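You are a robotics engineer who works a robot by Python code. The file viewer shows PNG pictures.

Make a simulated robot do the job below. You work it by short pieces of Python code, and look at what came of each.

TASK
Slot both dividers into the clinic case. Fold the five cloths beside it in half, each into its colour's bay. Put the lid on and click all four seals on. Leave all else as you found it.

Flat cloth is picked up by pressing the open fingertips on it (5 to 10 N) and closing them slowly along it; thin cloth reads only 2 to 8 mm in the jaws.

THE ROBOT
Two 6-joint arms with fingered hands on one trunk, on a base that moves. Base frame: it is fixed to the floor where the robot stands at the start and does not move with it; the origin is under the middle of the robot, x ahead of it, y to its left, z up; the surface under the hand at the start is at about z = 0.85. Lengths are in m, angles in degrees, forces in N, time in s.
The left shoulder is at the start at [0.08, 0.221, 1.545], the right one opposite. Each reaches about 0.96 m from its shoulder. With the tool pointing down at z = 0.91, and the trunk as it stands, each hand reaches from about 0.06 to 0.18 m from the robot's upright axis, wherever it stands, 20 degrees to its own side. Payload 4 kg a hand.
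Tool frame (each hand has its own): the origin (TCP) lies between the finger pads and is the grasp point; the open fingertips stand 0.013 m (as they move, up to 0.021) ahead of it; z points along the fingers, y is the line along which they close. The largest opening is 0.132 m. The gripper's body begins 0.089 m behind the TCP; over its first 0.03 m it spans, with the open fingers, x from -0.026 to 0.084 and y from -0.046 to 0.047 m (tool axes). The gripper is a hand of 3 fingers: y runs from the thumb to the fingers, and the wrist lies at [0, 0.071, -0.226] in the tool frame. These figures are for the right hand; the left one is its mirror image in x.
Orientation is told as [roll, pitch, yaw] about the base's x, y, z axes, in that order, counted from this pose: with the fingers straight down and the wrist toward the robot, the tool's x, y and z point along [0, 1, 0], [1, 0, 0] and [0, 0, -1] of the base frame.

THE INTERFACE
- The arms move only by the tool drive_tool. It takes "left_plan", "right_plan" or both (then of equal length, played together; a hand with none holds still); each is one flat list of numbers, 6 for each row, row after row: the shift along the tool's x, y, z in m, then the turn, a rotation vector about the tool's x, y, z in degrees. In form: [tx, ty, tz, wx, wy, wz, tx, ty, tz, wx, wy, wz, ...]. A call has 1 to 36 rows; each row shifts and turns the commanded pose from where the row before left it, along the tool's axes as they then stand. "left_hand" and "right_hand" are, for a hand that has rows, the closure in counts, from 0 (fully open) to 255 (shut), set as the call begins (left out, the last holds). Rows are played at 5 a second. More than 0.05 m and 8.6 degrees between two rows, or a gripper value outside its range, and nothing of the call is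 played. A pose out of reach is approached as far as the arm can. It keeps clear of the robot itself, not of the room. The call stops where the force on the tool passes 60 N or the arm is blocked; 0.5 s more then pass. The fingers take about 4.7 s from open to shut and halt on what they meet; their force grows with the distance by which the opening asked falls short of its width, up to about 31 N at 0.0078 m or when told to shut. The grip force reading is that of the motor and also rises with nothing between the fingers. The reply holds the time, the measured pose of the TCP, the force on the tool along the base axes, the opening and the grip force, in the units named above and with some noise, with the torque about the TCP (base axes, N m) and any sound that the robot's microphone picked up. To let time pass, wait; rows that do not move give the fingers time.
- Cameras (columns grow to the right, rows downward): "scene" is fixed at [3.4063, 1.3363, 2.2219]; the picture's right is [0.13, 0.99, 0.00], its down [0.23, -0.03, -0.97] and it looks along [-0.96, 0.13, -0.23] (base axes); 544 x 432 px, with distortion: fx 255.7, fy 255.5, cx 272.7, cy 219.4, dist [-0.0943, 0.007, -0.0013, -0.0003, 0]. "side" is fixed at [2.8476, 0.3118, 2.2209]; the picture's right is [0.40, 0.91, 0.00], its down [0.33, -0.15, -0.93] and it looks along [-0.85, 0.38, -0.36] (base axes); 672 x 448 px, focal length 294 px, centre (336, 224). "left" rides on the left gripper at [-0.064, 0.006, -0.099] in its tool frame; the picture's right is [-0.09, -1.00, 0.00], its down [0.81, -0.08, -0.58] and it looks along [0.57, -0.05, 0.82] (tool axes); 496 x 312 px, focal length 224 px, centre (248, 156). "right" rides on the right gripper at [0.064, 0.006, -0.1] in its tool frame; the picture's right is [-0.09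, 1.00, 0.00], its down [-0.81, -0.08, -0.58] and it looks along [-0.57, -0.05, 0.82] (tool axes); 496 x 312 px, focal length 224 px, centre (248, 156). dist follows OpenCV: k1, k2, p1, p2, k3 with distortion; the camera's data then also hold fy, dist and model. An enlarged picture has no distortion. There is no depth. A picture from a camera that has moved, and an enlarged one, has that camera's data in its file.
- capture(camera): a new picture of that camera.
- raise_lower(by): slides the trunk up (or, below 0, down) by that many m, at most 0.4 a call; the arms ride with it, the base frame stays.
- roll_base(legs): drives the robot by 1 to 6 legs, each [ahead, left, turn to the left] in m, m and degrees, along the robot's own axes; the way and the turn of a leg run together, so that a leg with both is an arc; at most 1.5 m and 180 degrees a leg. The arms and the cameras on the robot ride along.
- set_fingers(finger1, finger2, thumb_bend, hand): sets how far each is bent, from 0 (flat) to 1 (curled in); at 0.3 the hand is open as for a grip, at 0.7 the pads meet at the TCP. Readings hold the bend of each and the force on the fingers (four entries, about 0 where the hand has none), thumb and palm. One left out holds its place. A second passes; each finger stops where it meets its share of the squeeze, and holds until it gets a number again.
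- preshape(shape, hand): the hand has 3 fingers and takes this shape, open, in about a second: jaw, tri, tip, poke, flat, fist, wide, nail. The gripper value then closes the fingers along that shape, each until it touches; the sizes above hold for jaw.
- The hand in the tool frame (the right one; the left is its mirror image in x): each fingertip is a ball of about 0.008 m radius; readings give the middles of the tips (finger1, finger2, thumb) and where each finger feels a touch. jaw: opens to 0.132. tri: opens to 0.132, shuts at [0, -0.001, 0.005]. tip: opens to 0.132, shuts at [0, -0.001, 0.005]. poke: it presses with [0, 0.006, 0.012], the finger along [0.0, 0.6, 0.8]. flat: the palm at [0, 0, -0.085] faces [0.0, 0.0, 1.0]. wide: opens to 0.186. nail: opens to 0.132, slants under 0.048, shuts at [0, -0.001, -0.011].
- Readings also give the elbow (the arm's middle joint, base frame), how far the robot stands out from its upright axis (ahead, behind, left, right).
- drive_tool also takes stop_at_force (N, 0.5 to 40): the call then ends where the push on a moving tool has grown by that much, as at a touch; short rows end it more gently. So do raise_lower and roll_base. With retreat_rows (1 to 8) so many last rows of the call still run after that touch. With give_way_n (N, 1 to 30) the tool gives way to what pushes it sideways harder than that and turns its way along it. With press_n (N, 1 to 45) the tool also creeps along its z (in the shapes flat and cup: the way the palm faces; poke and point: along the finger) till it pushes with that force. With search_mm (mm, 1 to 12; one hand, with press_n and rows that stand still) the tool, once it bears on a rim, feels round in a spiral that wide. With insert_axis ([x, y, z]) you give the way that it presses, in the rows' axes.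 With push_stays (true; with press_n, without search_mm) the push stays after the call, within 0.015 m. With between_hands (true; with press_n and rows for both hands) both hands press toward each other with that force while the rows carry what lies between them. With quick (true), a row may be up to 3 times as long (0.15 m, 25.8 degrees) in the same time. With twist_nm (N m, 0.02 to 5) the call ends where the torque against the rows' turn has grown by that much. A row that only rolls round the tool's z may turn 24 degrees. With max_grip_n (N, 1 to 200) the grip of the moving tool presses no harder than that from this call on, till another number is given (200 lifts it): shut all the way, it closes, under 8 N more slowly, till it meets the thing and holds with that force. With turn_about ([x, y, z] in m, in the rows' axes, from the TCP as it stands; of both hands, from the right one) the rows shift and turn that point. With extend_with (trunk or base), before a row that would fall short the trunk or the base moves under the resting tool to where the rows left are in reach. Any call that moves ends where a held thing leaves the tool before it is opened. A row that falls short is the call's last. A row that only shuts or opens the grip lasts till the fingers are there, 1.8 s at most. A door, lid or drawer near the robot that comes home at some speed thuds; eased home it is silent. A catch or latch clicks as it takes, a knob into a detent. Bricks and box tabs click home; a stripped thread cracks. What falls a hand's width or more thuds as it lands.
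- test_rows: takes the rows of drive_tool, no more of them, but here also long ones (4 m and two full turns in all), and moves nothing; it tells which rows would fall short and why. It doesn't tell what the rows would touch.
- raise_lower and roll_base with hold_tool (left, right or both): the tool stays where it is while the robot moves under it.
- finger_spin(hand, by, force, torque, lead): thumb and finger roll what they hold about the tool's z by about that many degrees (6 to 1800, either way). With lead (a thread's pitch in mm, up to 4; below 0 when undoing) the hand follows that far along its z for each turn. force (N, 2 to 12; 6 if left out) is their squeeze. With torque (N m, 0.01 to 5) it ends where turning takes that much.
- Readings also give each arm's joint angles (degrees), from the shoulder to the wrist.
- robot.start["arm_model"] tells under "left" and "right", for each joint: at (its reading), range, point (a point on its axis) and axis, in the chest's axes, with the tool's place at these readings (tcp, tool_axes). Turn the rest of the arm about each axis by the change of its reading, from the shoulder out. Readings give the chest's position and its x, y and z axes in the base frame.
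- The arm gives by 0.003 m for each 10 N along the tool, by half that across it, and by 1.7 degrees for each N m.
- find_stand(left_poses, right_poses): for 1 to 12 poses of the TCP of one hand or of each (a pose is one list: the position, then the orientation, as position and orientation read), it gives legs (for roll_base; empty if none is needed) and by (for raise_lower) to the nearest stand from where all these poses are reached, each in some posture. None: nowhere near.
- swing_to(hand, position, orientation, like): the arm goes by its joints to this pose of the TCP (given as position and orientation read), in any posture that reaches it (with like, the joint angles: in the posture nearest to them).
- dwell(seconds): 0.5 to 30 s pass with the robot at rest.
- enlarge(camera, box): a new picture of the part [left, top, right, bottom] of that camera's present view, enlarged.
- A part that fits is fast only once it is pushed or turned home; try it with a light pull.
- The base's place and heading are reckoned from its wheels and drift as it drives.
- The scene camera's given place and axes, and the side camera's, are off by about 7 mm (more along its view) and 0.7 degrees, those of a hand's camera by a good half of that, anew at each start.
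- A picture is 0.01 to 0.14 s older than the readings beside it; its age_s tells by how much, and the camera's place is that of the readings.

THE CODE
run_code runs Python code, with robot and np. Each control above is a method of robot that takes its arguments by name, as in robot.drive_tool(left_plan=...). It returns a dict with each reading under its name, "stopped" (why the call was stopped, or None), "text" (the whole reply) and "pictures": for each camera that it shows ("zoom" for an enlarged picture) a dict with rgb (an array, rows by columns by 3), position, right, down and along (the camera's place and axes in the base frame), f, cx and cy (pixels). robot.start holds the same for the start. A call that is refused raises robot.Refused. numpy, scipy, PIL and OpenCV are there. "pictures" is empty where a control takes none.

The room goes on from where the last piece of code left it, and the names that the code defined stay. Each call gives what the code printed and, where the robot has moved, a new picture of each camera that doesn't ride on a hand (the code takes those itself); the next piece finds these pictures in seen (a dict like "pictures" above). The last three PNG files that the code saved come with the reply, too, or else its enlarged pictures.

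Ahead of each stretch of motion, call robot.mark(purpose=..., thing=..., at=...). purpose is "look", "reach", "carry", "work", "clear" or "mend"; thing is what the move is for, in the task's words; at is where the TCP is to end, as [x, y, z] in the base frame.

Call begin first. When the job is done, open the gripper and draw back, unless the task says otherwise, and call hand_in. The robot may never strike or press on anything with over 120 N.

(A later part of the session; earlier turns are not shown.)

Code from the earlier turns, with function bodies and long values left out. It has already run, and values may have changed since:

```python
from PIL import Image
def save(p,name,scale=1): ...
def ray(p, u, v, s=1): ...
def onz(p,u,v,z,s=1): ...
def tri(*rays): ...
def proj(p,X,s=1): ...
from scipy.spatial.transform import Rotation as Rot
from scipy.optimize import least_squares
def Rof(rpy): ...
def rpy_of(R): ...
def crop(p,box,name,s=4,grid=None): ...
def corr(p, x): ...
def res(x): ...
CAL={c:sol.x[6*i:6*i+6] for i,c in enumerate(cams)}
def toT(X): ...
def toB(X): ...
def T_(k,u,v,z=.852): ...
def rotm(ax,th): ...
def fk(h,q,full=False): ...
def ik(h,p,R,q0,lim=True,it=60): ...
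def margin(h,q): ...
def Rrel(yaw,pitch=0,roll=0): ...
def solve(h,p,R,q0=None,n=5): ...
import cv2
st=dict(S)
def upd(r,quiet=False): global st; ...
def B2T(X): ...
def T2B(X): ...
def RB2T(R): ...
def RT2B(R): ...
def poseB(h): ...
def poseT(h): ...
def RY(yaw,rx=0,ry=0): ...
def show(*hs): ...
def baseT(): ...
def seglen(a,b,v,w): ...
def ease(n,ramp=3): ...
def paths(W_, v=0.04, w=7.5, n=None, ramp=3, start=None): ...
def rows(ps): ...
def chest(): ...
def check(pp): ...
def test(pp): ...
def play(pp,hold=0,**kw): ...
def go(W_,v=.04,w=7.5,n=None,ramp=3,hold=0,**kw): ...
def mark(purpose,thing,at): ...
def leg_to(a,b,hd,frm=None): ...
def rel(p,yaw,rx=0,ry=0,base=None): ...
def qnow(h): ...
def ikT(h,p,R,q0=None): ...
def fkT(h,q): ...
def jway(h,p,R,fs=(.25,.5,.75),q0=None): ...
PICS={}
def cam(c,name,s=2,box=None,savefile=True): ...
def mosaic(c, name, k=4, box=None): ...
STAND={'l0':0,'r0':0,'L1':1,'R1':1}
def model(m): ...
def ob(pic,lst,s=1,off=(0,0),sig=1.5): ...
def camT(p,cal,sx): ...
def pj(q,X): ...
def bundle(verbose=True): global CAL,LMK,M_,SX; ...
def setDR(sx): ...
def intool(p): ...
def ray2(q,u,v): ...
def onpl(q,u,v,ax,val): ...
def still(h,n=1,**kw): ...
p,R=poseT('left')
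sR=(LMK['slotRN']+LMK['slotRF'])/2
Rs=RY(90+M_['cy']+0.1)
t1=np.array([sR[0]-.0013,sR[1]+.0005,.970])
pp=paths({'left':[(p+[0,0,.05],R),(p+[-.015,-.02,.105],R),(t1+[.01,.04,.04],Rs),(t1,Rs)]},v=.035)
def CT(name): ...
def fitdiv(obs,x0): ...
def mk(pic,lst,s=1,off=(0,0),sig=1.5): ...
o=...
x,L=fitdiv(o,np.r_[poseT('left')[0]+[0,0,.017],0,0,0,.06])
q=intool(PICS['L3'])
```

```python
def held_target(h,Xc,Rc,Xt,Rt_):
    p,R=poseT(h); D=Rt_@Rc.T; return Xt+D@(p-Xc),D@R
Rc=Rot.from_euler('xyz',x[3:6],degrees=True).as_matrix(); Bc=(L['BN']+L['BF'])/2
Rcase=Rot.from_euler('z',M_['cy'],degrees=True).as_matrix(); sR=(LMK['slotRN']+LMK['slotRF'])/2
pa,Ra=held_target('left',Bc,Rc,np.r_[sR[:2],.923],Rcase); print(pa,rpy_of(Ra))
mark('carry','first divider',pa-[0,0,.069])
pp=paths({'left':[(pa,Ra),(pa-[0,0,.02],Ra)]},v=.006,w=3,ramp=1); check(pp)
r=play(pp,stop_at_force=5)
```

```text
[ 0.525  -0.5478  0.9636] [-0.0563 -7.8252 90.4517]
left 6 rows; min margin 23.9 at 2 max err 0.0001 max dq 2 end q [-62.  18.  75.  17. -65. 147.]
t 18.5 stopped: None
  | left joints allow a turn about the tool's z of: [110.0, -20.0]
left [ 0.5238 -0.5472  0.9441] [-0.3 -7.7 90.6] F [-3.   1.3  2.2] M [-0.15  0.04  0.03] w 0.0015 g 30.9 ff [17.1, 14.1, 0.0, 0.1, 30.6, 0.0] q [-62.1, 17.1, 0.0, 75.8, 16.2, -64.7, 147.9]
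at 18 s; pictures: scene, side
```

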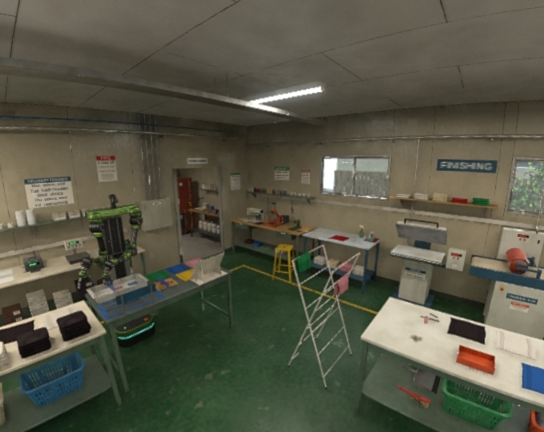

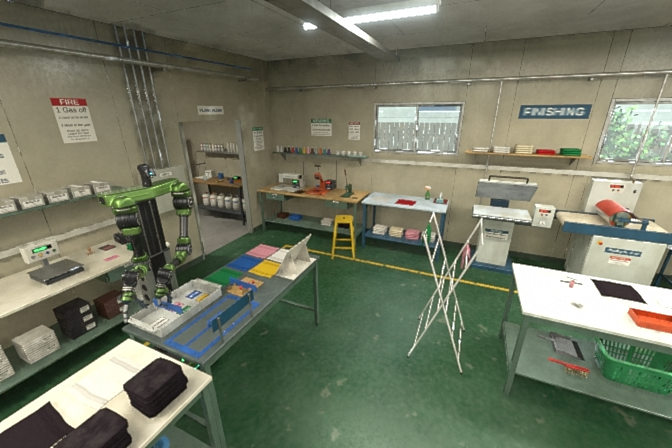

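```python
cam('side','S3',2,[135,285,191,322]); cam('scene','C3',2,[96,268,136,300])
q=mosaic('left','L4',box=(124,156,372,312)); save(q,'a.png')
```

```text
at 18 s; pictures: S3.png, C3.png, a.png
```

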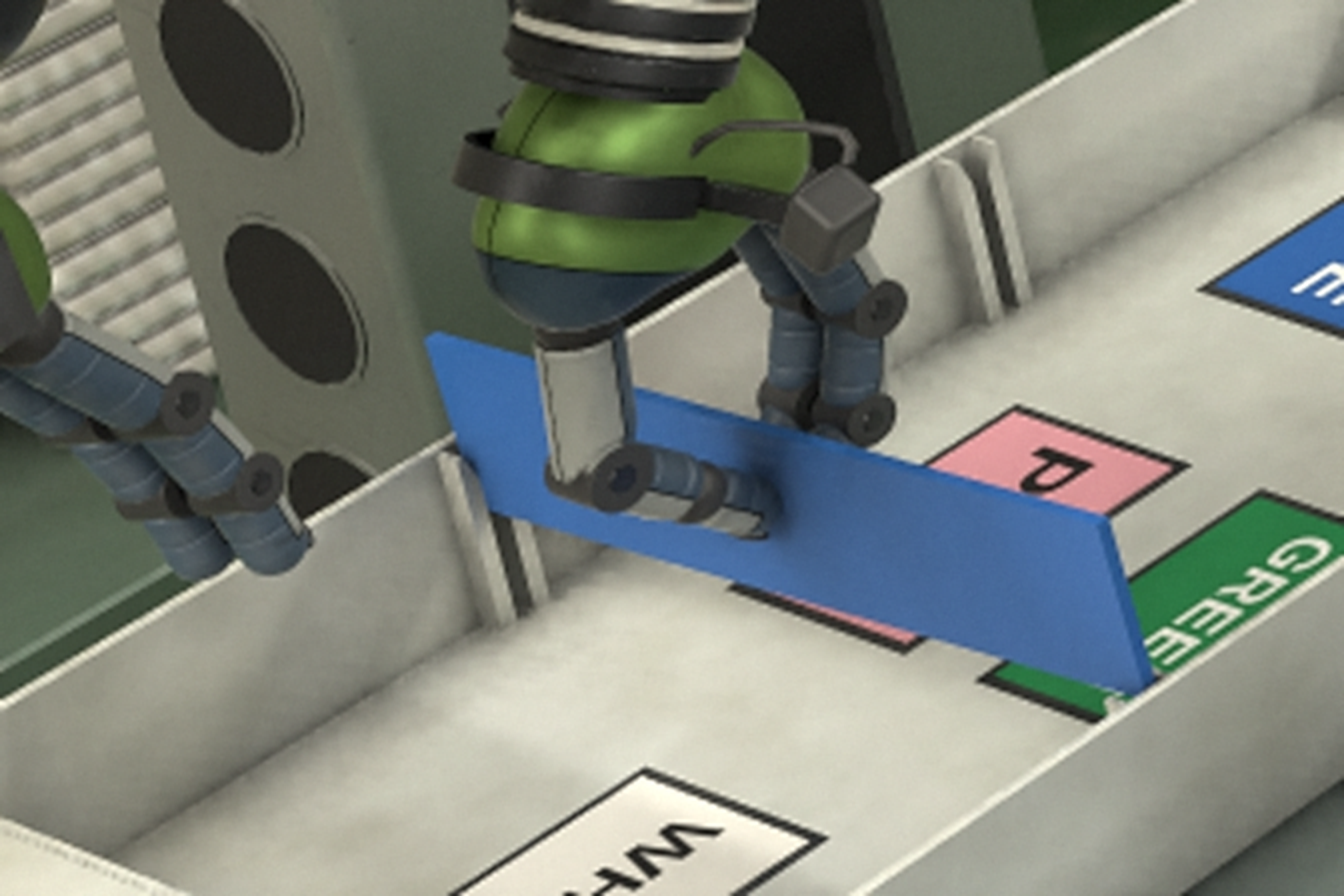

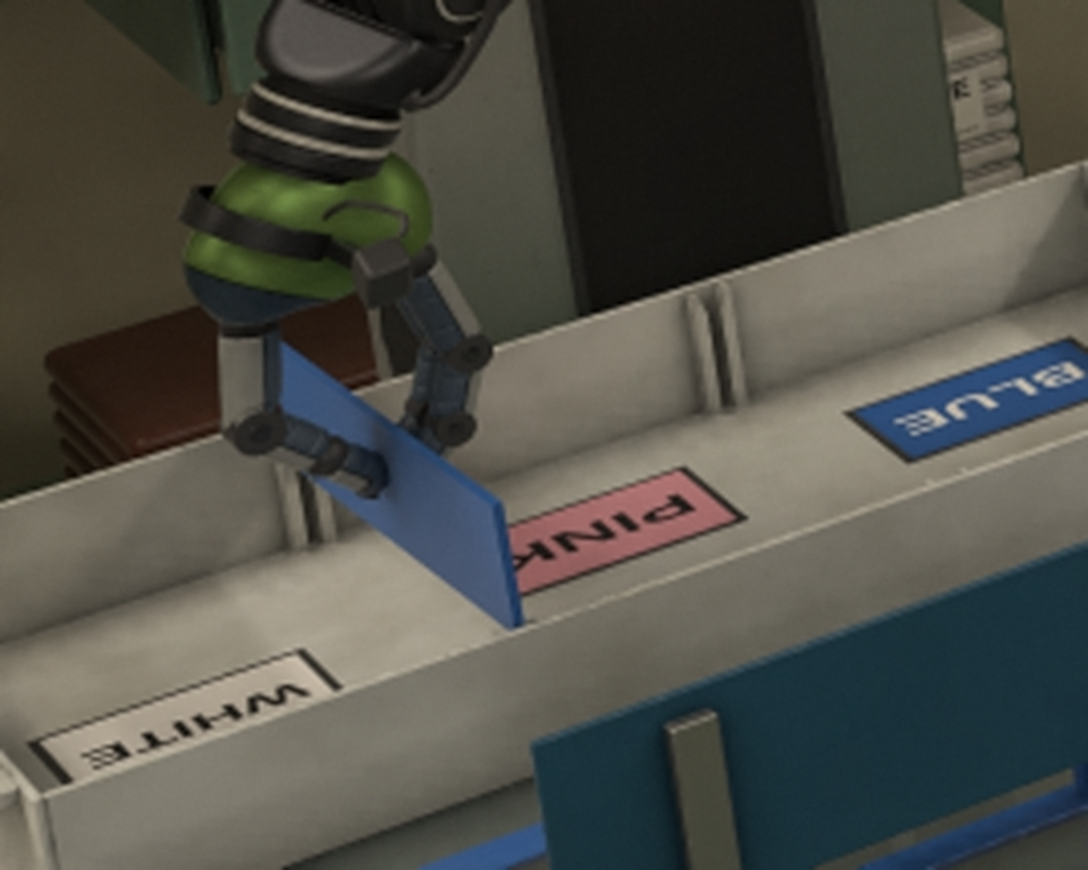

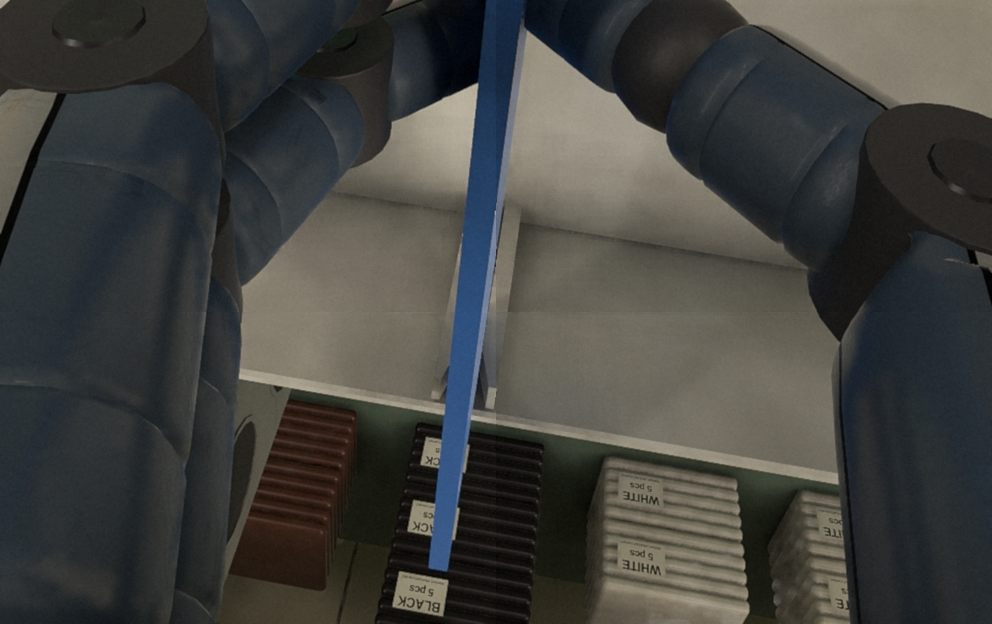

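```python
STAND['L4']=1
def fitdiv2(obs,x0,h=.0607):
    def pts(x):
        R=Rot.from_euler('xyz',x[3:6],degrees=True).as_matrix(); t=.002; dl=M_['dl']
        f=lambda a,b,z: x[:3]+R@np.array([a,b,z])
        return dict(TN=f(-dl,0,0),TF=f(dl,0,0),BN=f(-dl,0,-h),BF=f(dl,0,-h),BNr=f(-dl,-t,-h),BFr=f(dl,-t,-h),BNl=f(-dl,t,-h),BFl=f(dl,t,-h))
    def f(x):
        L=pts(x); o=[x[3]/10,x[4]/10.]
        for pic,n,u,v,sg in obs:
            q=CT(pic)
            if isinstance(n,str): o+=list((pj(q,L[n])-[u,v])/sg)
            else:
                nn=np.cross(L[n[0]]-q['position'],L[n[1]]-q['position']); nn=np.array([nn@q['right'],nn@q['down'],nn@q['along']])
                o.append((nn[0]*(u-q['cx'])+nn[1]*(v-q['cy'])+nn[2]*q['f'])/np.hypot(nn[0],nn[1])/sg)
        return np.array(o)
    so=least_squares(f,x0); print(so.x,so.fun.round(1)); L=pts(so.x)
    for k in['TN','TF','BN','BF']: print(k,L[k])
    return so.x,L
o=mk('L4',[('TN',438,569),(('TN','TF'),502,0),(('BNr','BFr'),527,0)],1,sig=1.5)
o+=mk('S3',[('TN',436,336),('TF',1104,517),(('BNr','BFr'),510,516),(('BNr','BFr'),1120,693),(('TF','BF'),1145,675)],2,sig=4)+mk('C3',[('TF',497,503),('BF',516,629)],2,sig=3)
x,L=fitdiv2(o,np.r_[poseT('left')[0]+[0,0,.017],0,0,0])
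cam('side','S4',2,[172,304,193,318]); cam('scene','C4',2,[106,284,126,300])
for n in['S4','C4']:
    q=CT(n); im=cv2.resize(PICS[n]['rgb'],None,fx=2,fy=2,interpolation=cv2.INTER_CUBIC)
    for X in[LMK['slotRF'],LMK['slotRF']+[0,.009,0],LMK['slotRF']-[0,.009,0]]:
        u,v=pj(q,X)*2; cv2.circle(im,(int(u),int(v)),3,(255,0,0),-1)
    Image.fromarray(im).save(n+'.png')
```

```text
[ 0.5235 -0.547   0.9643  0.521  -3.9633  0.2675] [ 0.1 -0.4 -0.9 -0.2 -0.3 -0.7 -1.1 -0.4 -0.9  0.   0.1  0.6  0.5  0.1 -0.7  2.3  1.3]
TN [ 0.3778 -0.5477  0.9542]
TF [ 0.6692 -0.5463  0.9744]
BN [ 0.382  -0.5471  0.8937]
BF [ 0.6733 -0.5458  0.9139]
at 18 s; pictures: S4.png, C4.png
```

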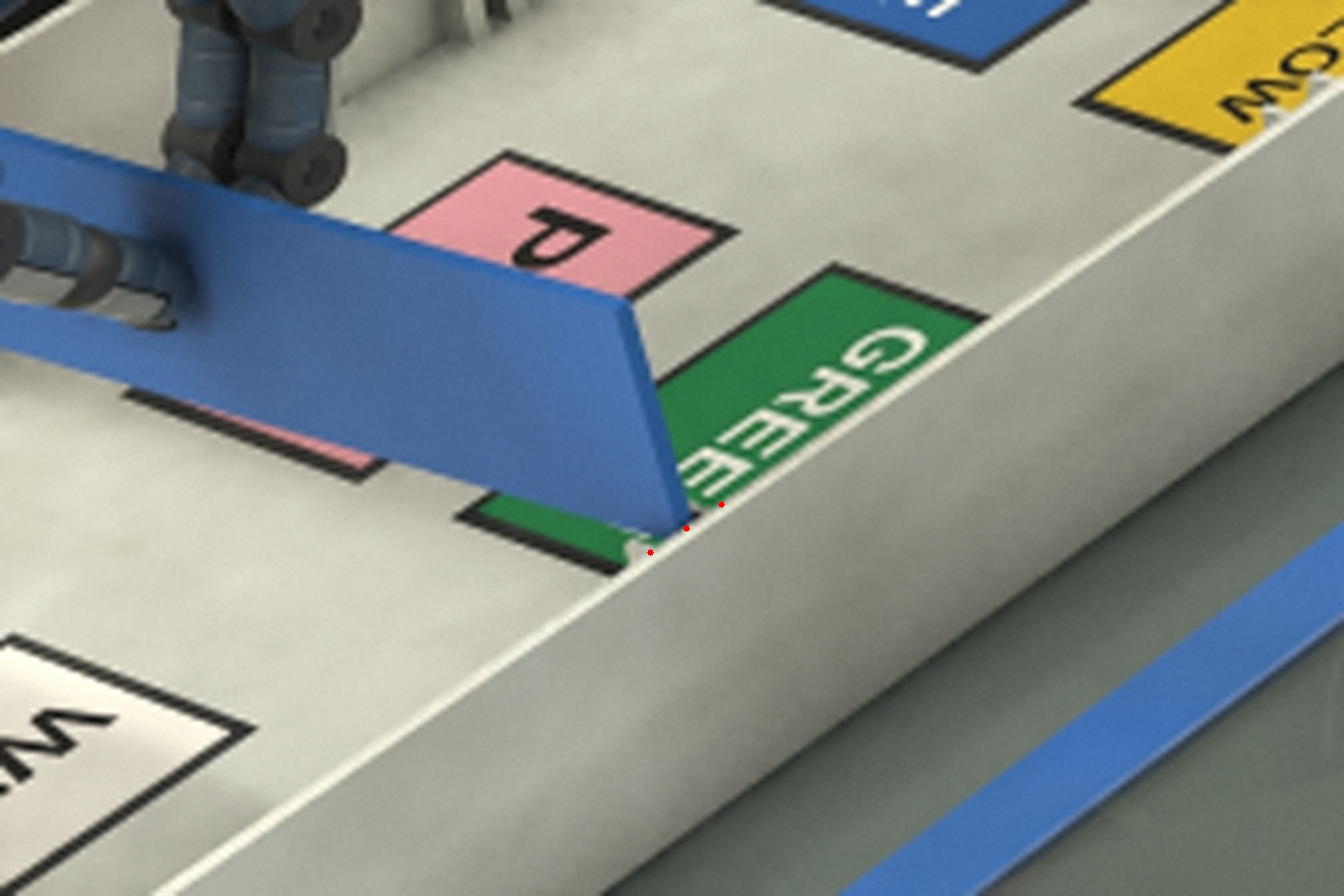

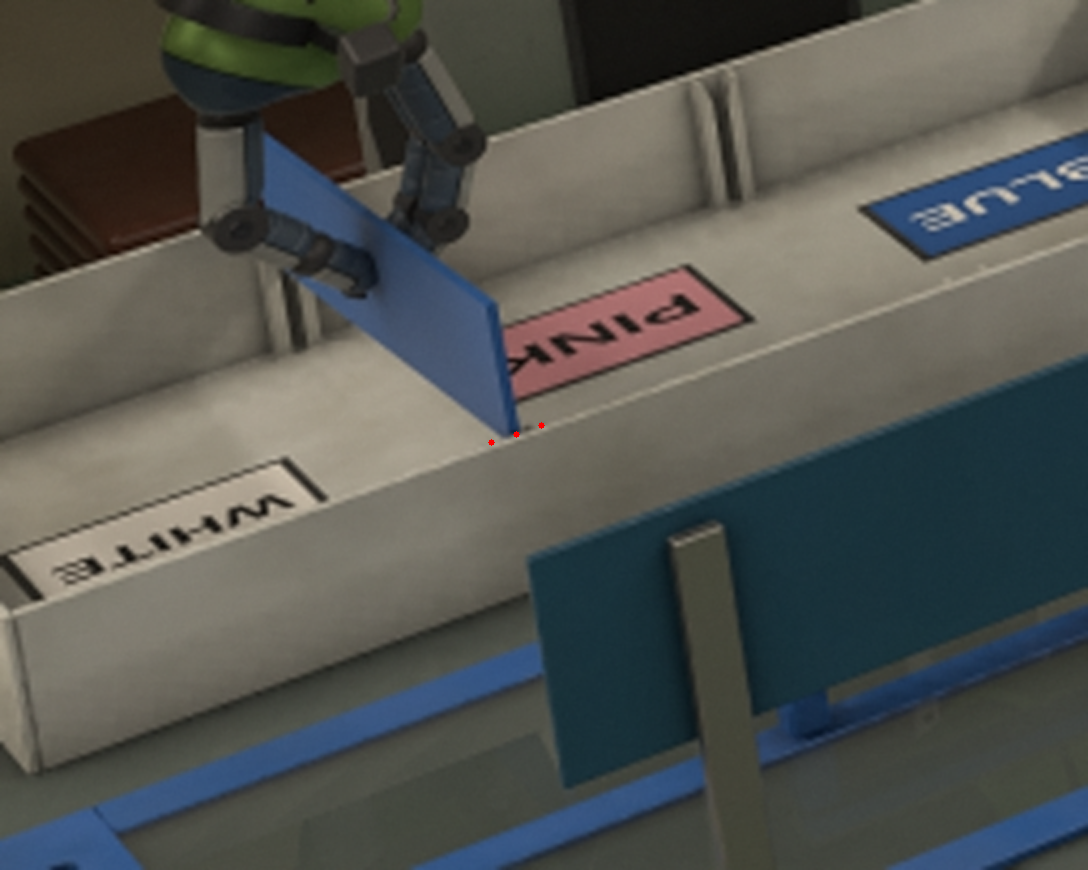

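```python
Rc=Rot.from_euler('xyz',x[3:6],degrees=True).as_matrix(); Bc=(L['BN']+L['BF'])/2
pa,Ra=held_target('left',Bc,Rc,np.r_[sR[0]-.0012,sR[1]+.0005,.898],Rcase); print(pa,rpy_of(Ra))
mark('carry','first divider',pa-[0,0,.044])
pp=paths({'left':[(pa,Ra),(pa-[0,0,.015],Ra)]},v=.005,w=1.5,ramp=1); check(pp)
r=play(pp,stop_at_force=8)
cam('side','S3',2,[135,285,191,322]);
```

```text
[ 0.5239 -0.5474  0.9385] [ 3.6977 -7.1847 90.0539]
left 6 rows; min margin 25.1 at 0 max err 0.0002 max dq 2 end q [-60.  19.  69.  22. -63. 144.]
t 20.4 stopped: stopped in row 6 (left hand): the force on the tool changed by as much as was asked; the commanded pose now lies on the row's line, as far along as the tool got
  | left joints allow a turn about the tool's z of: [90.0, -20.0]
  | stopped in row 6 (left hand): the force on the tool changed by as much as was asked; the commanded pose now lies on the row's line, as far along as the tool got
left [ 0.523  -0.5476  0.9312] [ 3.3 -7.3 90.2] F [-5.4  3.8  2.9] M [-0.15 -0.13  0.03] w 0.0015 g 31.7 ff [17.7, 14.3, 0.0, 0.0, 29.4, 0.0] q [-60.7, 18.3, 0.0, 71.9, 20.4, -63.8, 146.1]
at 20 s; pictures: scene, side, S3.png
```

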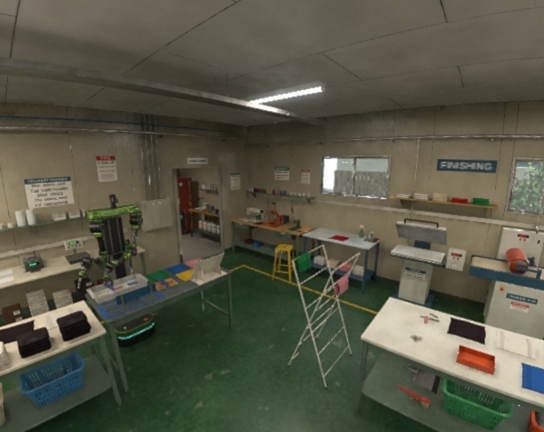

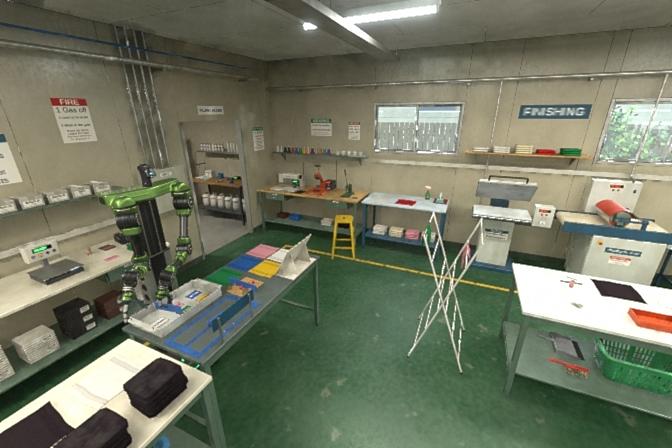

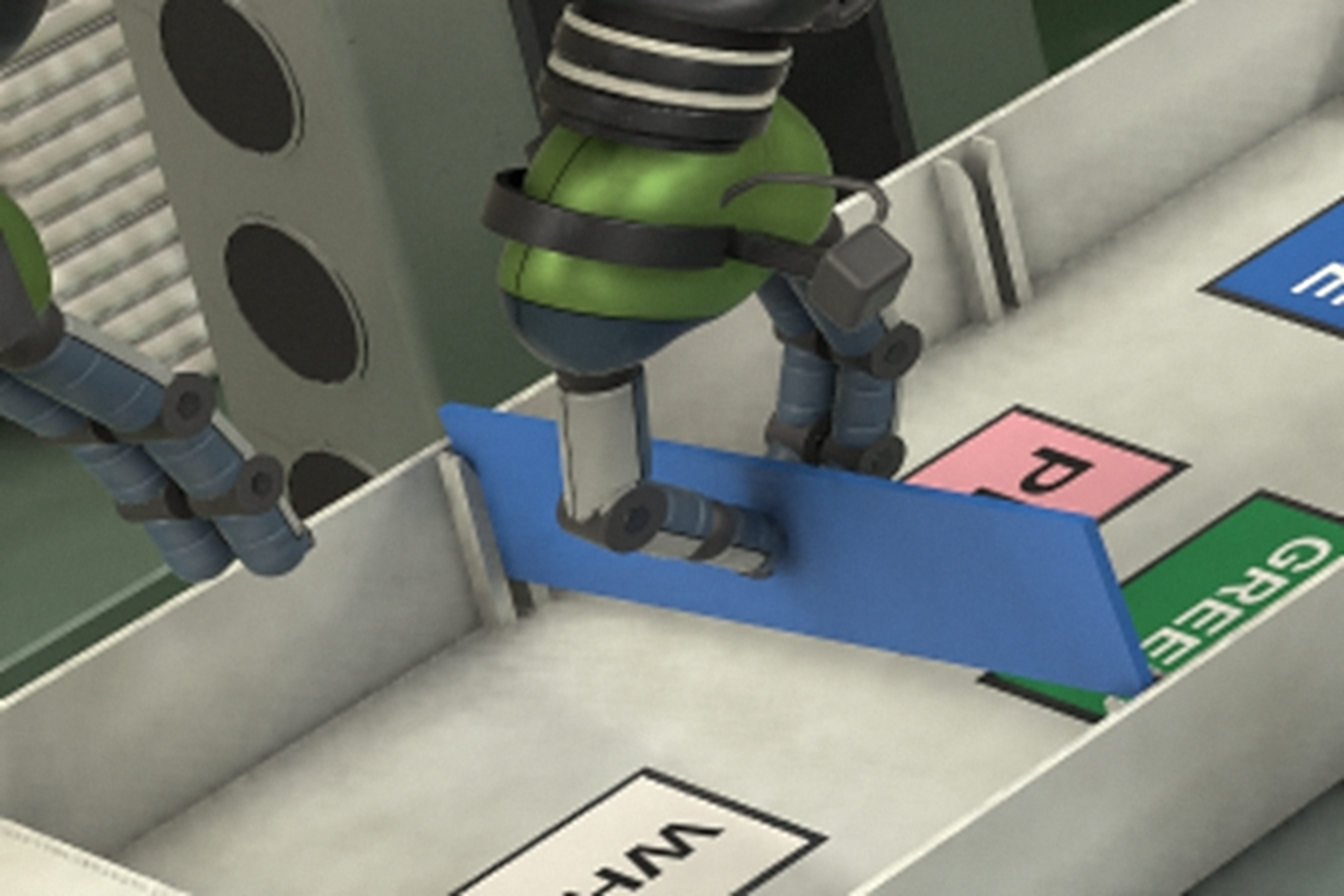

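```python
cam('scene','C3',2,[96,268,136,300])
q=mosaic('left','L5',box=(124,156,372,312)); save(q,'a.png'); STAND['L5']=1
print(st['left_fingertips']); print(st['text'])
```

```text
[[-0.0115, 0.0056, 0.0036], [0.0119, 0.007, 0.0054], [0.0001, -0.0075, 0.0021]]
t: 20.4
left_position: [0.751, -0.0649, 0.9312]
left_orientation: [3.3, -7.3, 131.5]
left_force: [-6.6, -0.7, 2.9]
left_torque: [-0.03, -0.2, 0.03]
left_width: 0.0015
left_grasp_force: 31.7
left_shape: jaw
left_bend: [0.71, 0.71, 0.69]
left_finger forces: [17.7, 14.3, 0.0, 0.0, 29.4, 0.0]
left_fingertips: [[-0.0115, 0.0056, 0.0036], [0.0119, 0.007, 0.0054], [0.0001, -0.0075, 0.0021]]
left_touch: [[-0.0112, 0.0021, 0.0041], [0.0116, 0.0022, 0.0037], [0.0005, -0.002, 0.0032]]
left_joint angles: [-60.7, 18.3, 0.0, 71.9, 20.4, -63.8, 146.1]
left_elbow: [0.406, 0.081, 1.201]
right_position: [0.9298, -0.2074, 1.0403]
right_orientation: [-9.7, 2.4, 147.2]
right_force: [-0.1, -0.4, 0.0]
right_torque: [0.06, -0.03, -0.01]
right_width: 0.132
right_grasp_force: 0.1
right_shape: jaw
right_bend: [0.3, 0.3, 0.3]
right_finger forces: [0.0, 0.0, 0.1, 0.0, 0.0, 0.0]
right_fingertips: [[0.0123, 0.0741, 0.0057], [-0.0118, 0.0743, 0.0048], [-0.0009, -0.0749, 0.0036]]
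right_joint angles: [42.5, -13.7, 0.0, 124.9, -16.0, -70.7, -144.0]
right_elbow: [0.508, -0.197, 1.172]
left joints allow a turn about the tool's z of: [90.0, -20.0]
trunk travel left (down, up): [-0.798, 0.042]
robot x, y, heading: [0.3504, -0.0894, 42.8]
stands out: [0.41, 0.29, 0.32, 0.57]
chest position: [0.3531, -0.089, 1.5451]
chest axes: [[0.735, 0.6781, -0.0007], [-0.6781, 0.735, 0.0013], [0.0014, -0.0005, 1.0]]
stopped in row 6 (left hand): the force on the tool changed by as much as was asked; the commanded pose now lies on the row's line, as far along as the tool got
at 20 s; pictures: C3.png, a.png
```

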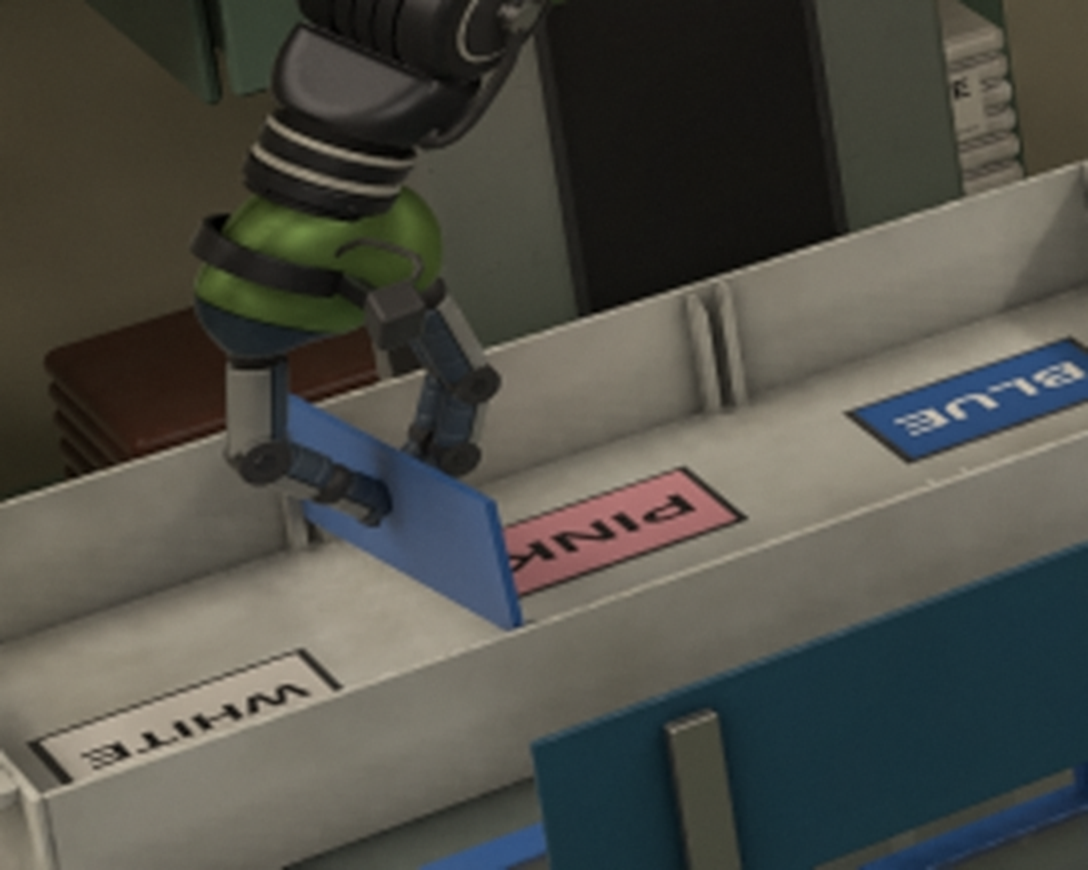

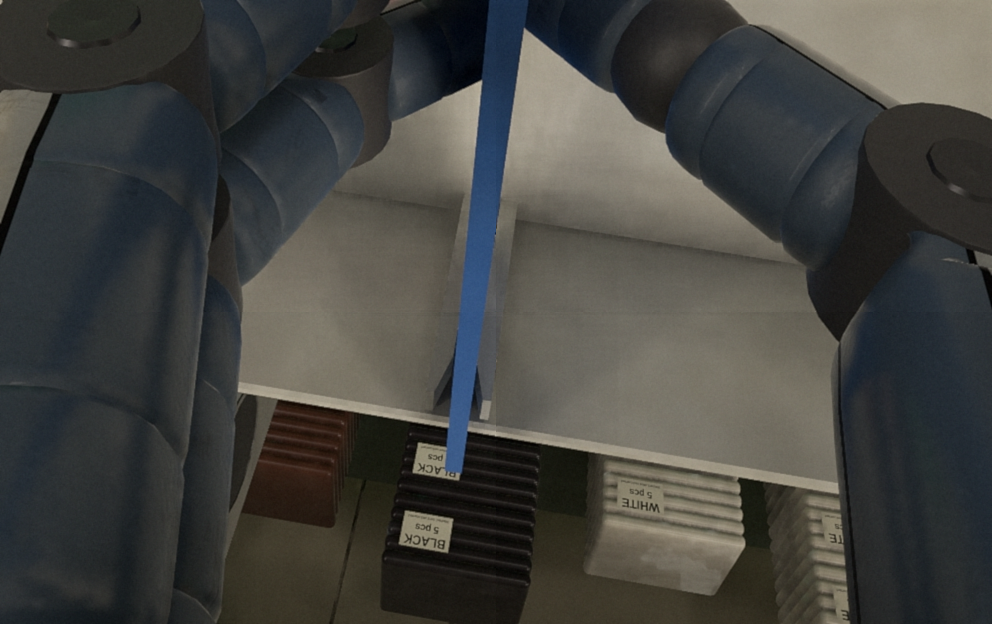

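```python
o=mk('L5',[('TN',454,472),(('TN','TF'),507,0)],1,sig=1.5)
o+=mk('S3',[('TN',447,408),('TF',1090,519),(('BNr','BFr'),512,578),(('BNr','BFr'),1120,696),(('TF','BF'),1143,675)],2,sig=4)+mk('C3',[('TF',491,501),('BF',517,631)],2,sig=3)
x,L=fitdiv2(o,np.r_[poseT('left')[0]+[0,0,.017],0,-8,0])
q=CT('L5')
print('near wall outer',onpl(q,300,394,2,.9173),onpl(q,800,487,2,.9173),'inner',onpl(q,300,386,2,.9173),onpl(q,800,477,2,.9173))
print('rib',onpl(q,485,418,2,.9155),onpl(q,437,410,2,.9155))
```

```text
[ 0.5214 -0.548   0.9519 -0.0944 -8.8656  0.2475] [-0.  -0.9 -0.4 -0.1 -0.3 -0.3 -0.9 -0.4 -0.7 -0.8 -0.2  0.2  0.2 -0.6  0.9  1.2]
TN [ 0.3771 -0.5486  0.9294]
TF [ 0.6656 -0.5473  0.9744]
BN [ 0.3864 -0.5486  0.8694]
BF [ 0.675  -0.5474  0.9144]
near wall outer [ 0.3773 -0.5077  0.9173] [ 0.3743 -0.6331  0.9173] inner [ 0.3812 -0.5079  0.9173] [ 0.3791 -0.6317  0.9173]
rib [ 0.3777 -0.5542  0.9155] [ 0.3776 -0.5421  0.9155]
at 20 s; pictures: none, as the robot has not moved
```

```python
Rc=Rot.from_euler('xyz',x[3:6],degrees=True).as_matrix()
pm,Rm=held_target('left',L['BF'],Rc,L['BF']+[-.002,0,0],Rot.from_euler('xyz',[0,-4.4,M_['cy']],degrees=True).as_matrix())
pa,Ra=held_target('left',L['BF'],Rc,L['BF']+[-.0035,0,-.001],Rcase); print(pm,pa,rpy_of(Ra))
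mark('mend','first divider',pa)
pp=paths({'left':[(pm,Rm),(pa,Ra)]},v=.006,w=2,ramp=1); check(pp)
r=play(pp)
cam('side','S3',2,[135,285,191,322]);cam('scene','C3',2,[96,268,136,300])
q=mosaic('left','L5',box=(124,156,372,312)); save(q,'a.png')
```

```text
[ 0.5228 -0.5476  0.943 ] [ 0.5239 -0.5476  0.9534] [12.2388 -7.3022 89.079 ]
left 5 rows; min margin 26.6 at 0 max err 0.0001 max dq 2 end q [-57.  22.  69.  29. -71. 145.]
t 21.9 stopped: None
  | left joints allow a turn about the tool's z of: [80.0, -20.0]
left [ 0.5265 -0.5477  0.9535] [12.1 -7.3 89.1] F [-1.8  0.9  2.2] M [-0.12 -0.11  0.03] w 0.0015 g 31.1 ff [16.8, 14.1, 0.1, 0.0, 30.5, 0.0] q [-57.0, 21.7, 0.0, 69.9, 28.1, -70.8, 145.2]
at 22 s; pictures: scene, side, S3.png, C3.png, a.png
```

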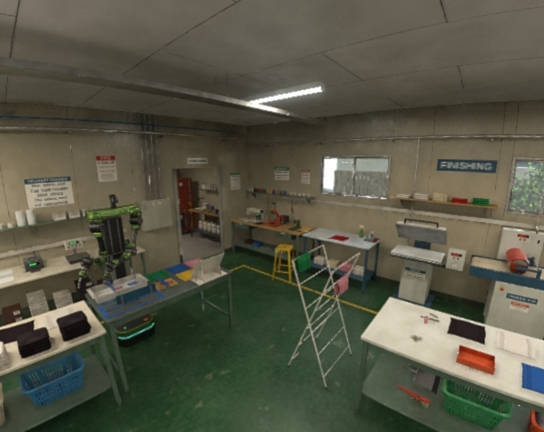

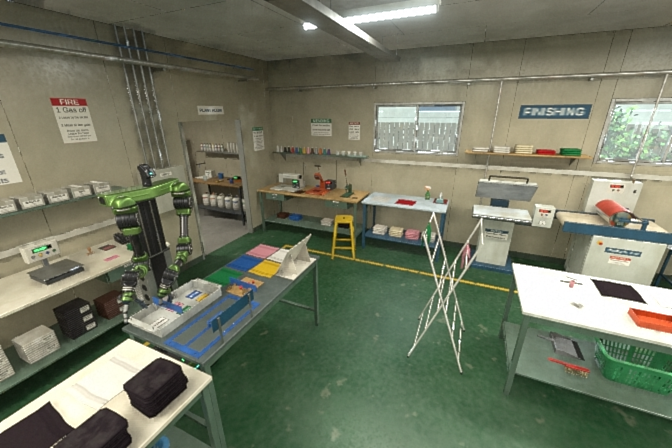

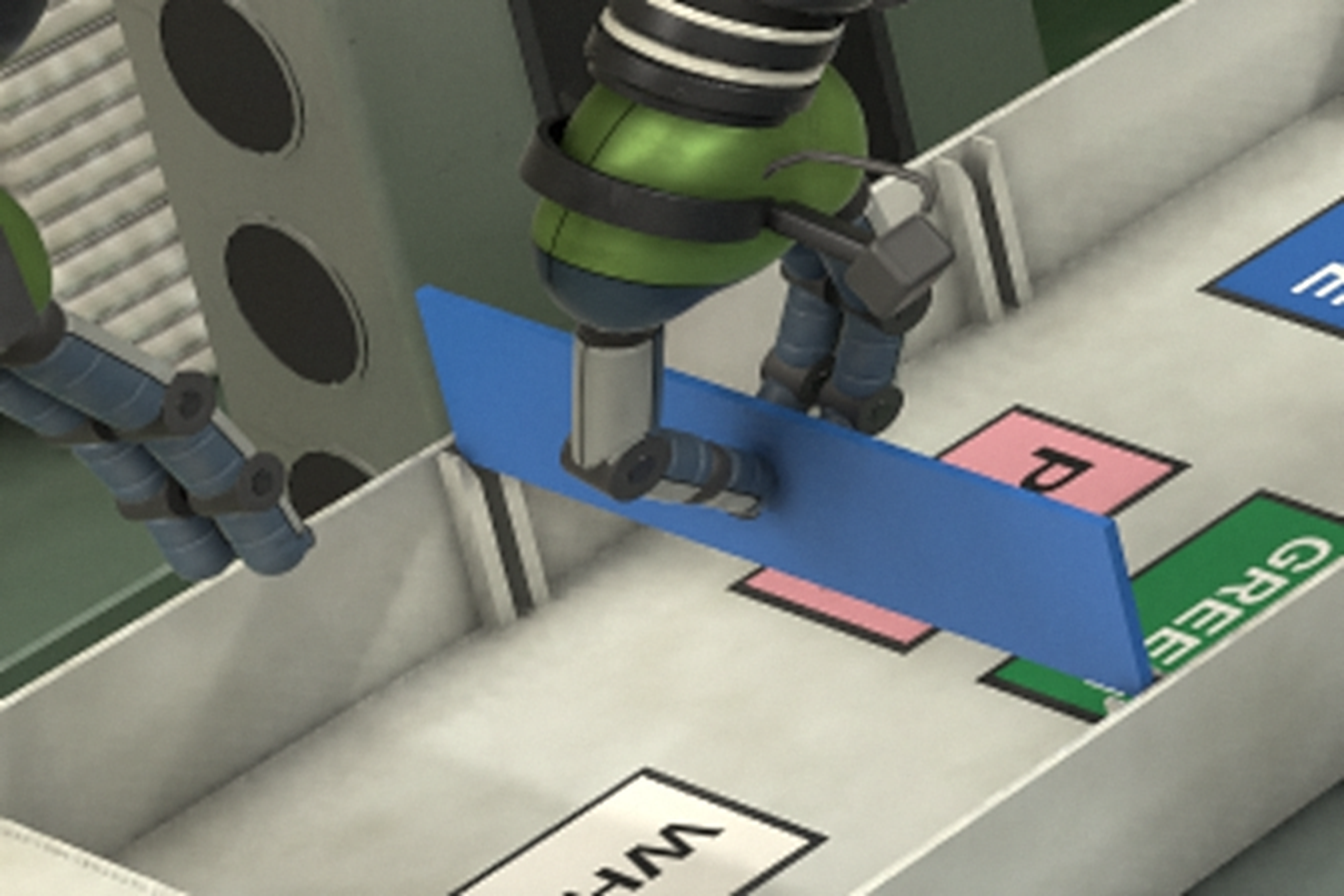

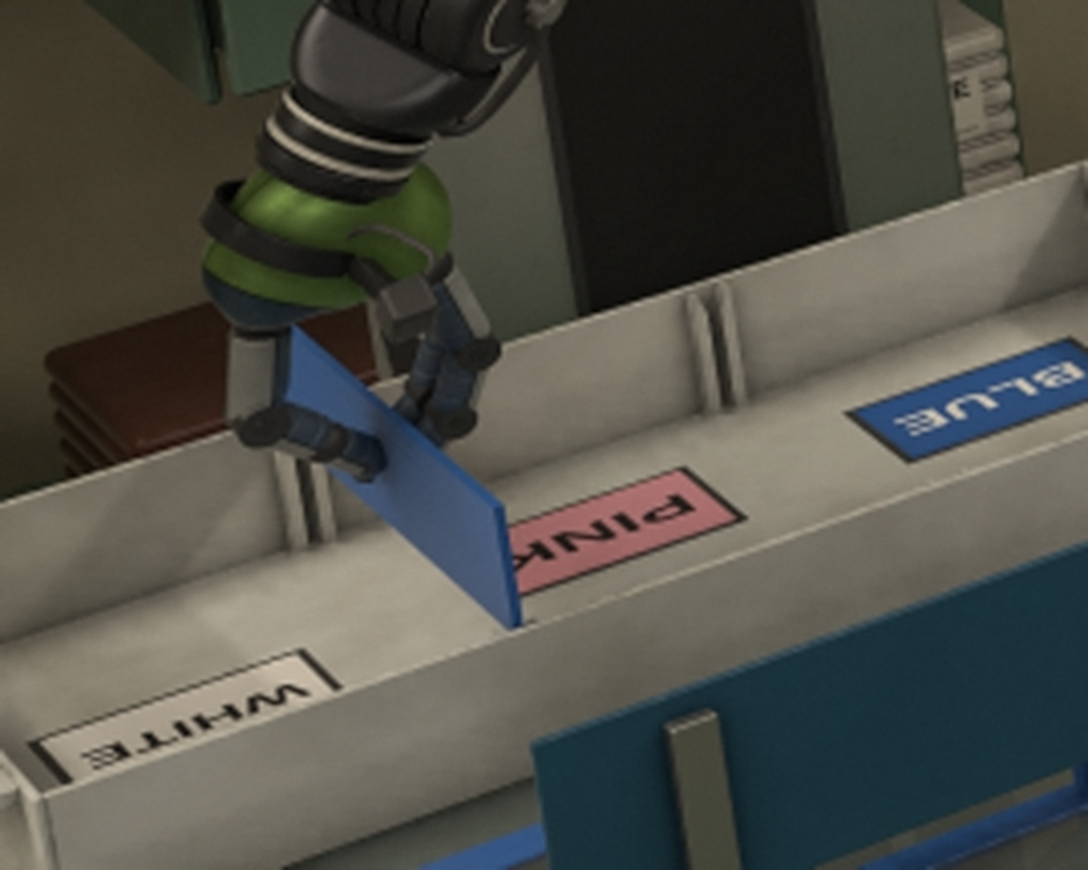

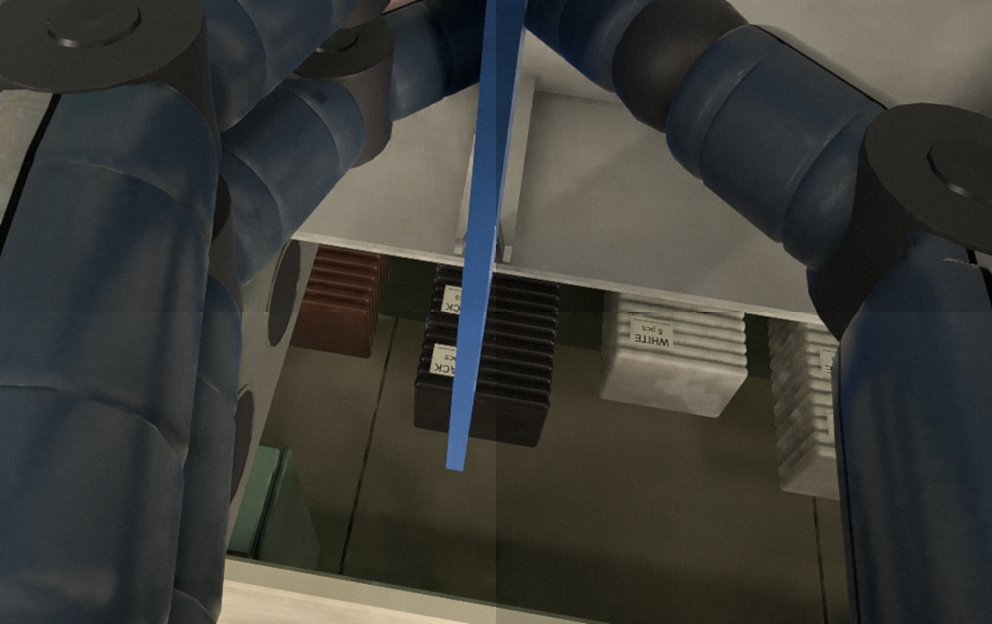

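```python
p,R=poseT('left')
mark('carry','first divider',[p[0]-.003,p[1],.894])
r=go({'left':[(p+[-.0025,0,0],R),(p+[-.003,0,-.004],R)]},v=.003,ramp=1)
```

```text
t 22.8 stopped: None
  | left joints allow a turn about the tool's z of: [80.0, -20.0]
left [ 0.5235 -0.5475  0.9491] [12.8 -7.1 88.9] F [ 1.3  0.1 -0.5] M [-0.05  0.17 -0.01] w 0.0013 g 31.0 ff [13.9, 16.0, 0.1, 0.1, 30.0, 0.0] q [-57.0, 21.6, 0.0, 69.2, 28.8, -70.3, 145.0]
at 23 s; pictures: scene, side
```

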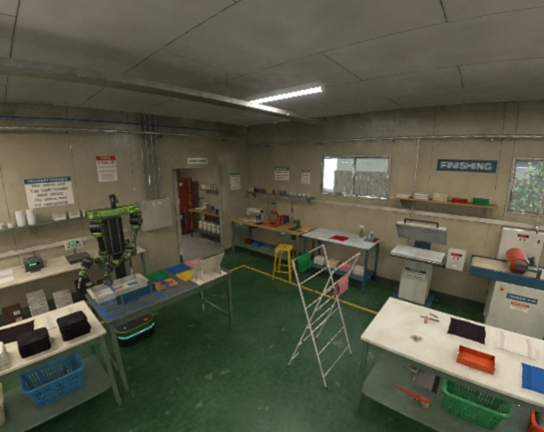

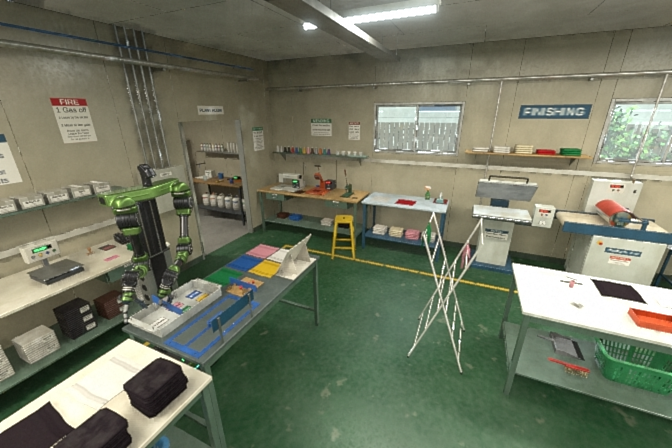

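```python
p,R=poseT('left')
r=go({'left':[(p+[0,0,-.062],R)]},v=.005,ramp=1,stop_at_force=5)
cam('side','S3',2,[135,285,191,322]);
```

```text
t 24.8 stopped: stopped in row 7 (left hand): the force on the tool changed by as much as was asked; the commanded pose now lies on the row's line, as far along as the tool got
  | left joints allow a turn about the tool's z of: [70.0, -20.0]
  | stopped in row 7 (left hand): the force on the tool changed by as much as was asked; the commanded pose now lies on the row's line, as far along as the tool got
left [ 0.5243 -0.5479  0.9254] [13.2 -7.1 88.8] F [0.7 1.  2.4] M [-0.1   0.3  -0.03] w 0.0015 g 30.5 ff [13.0, 18.4, 0.0, 0.0, 31.0, 0.0] q [-56.9, 22.4, 0.0, 64.0, 30.0, -66.8, 142.5]
at 25 s; pictures: scene, side, S3.png
```

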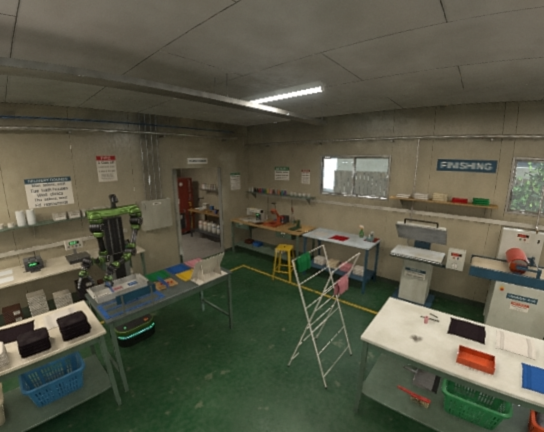

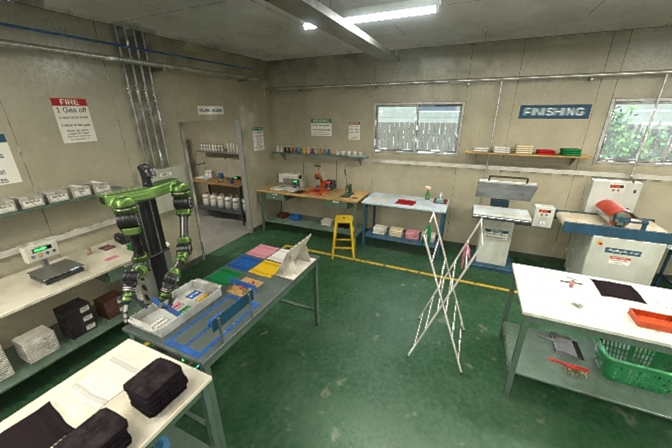

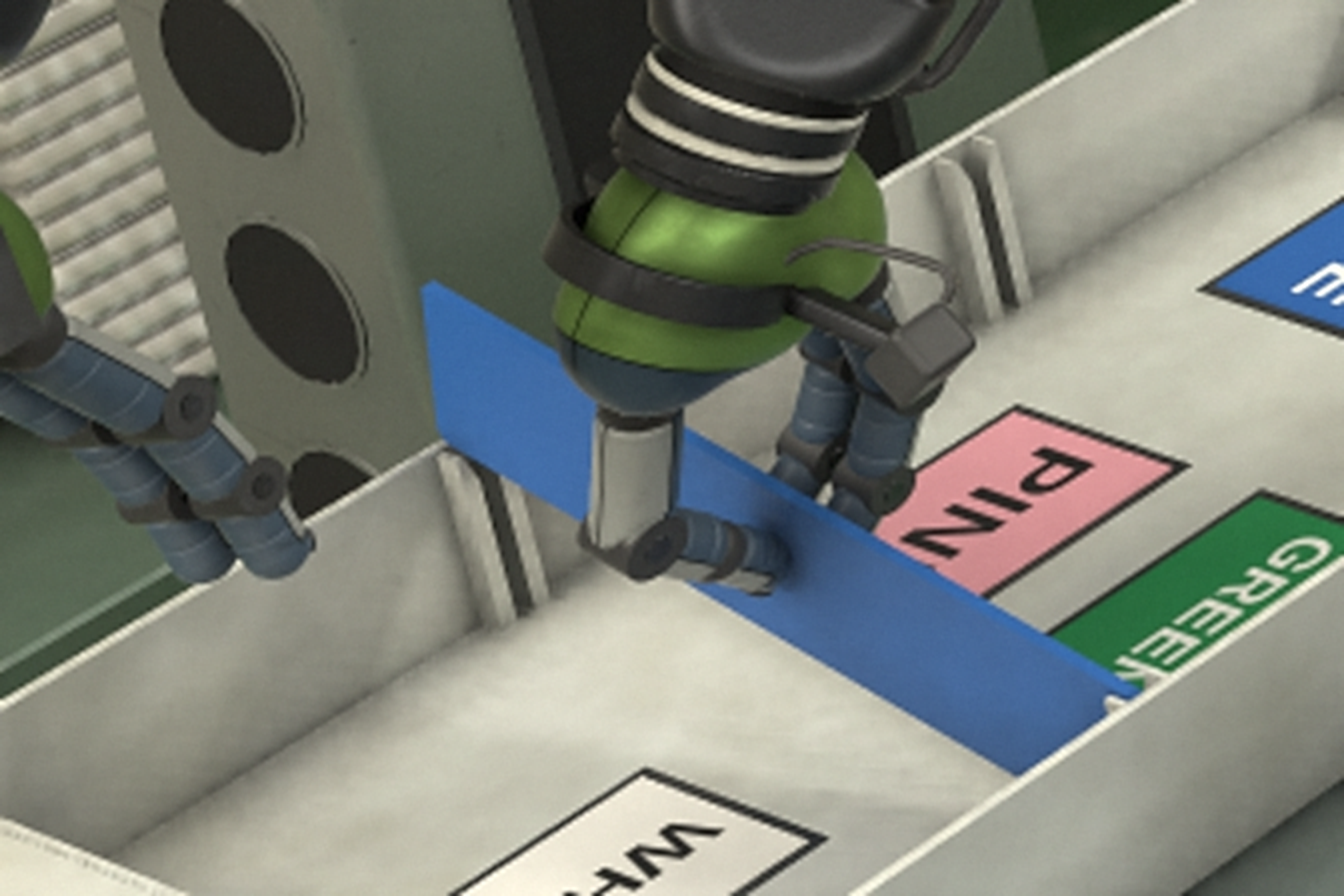

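```python
cam('scene','C3',2,[96,268,136,300]); cam('side','S4',2,[145,292,166,306])
q=mosaic('left','L5',box=(124,156,372,312)); save(q,'a.png')
```

```text
at 25 s; pictures: C3.png, S4.png, a.png
```

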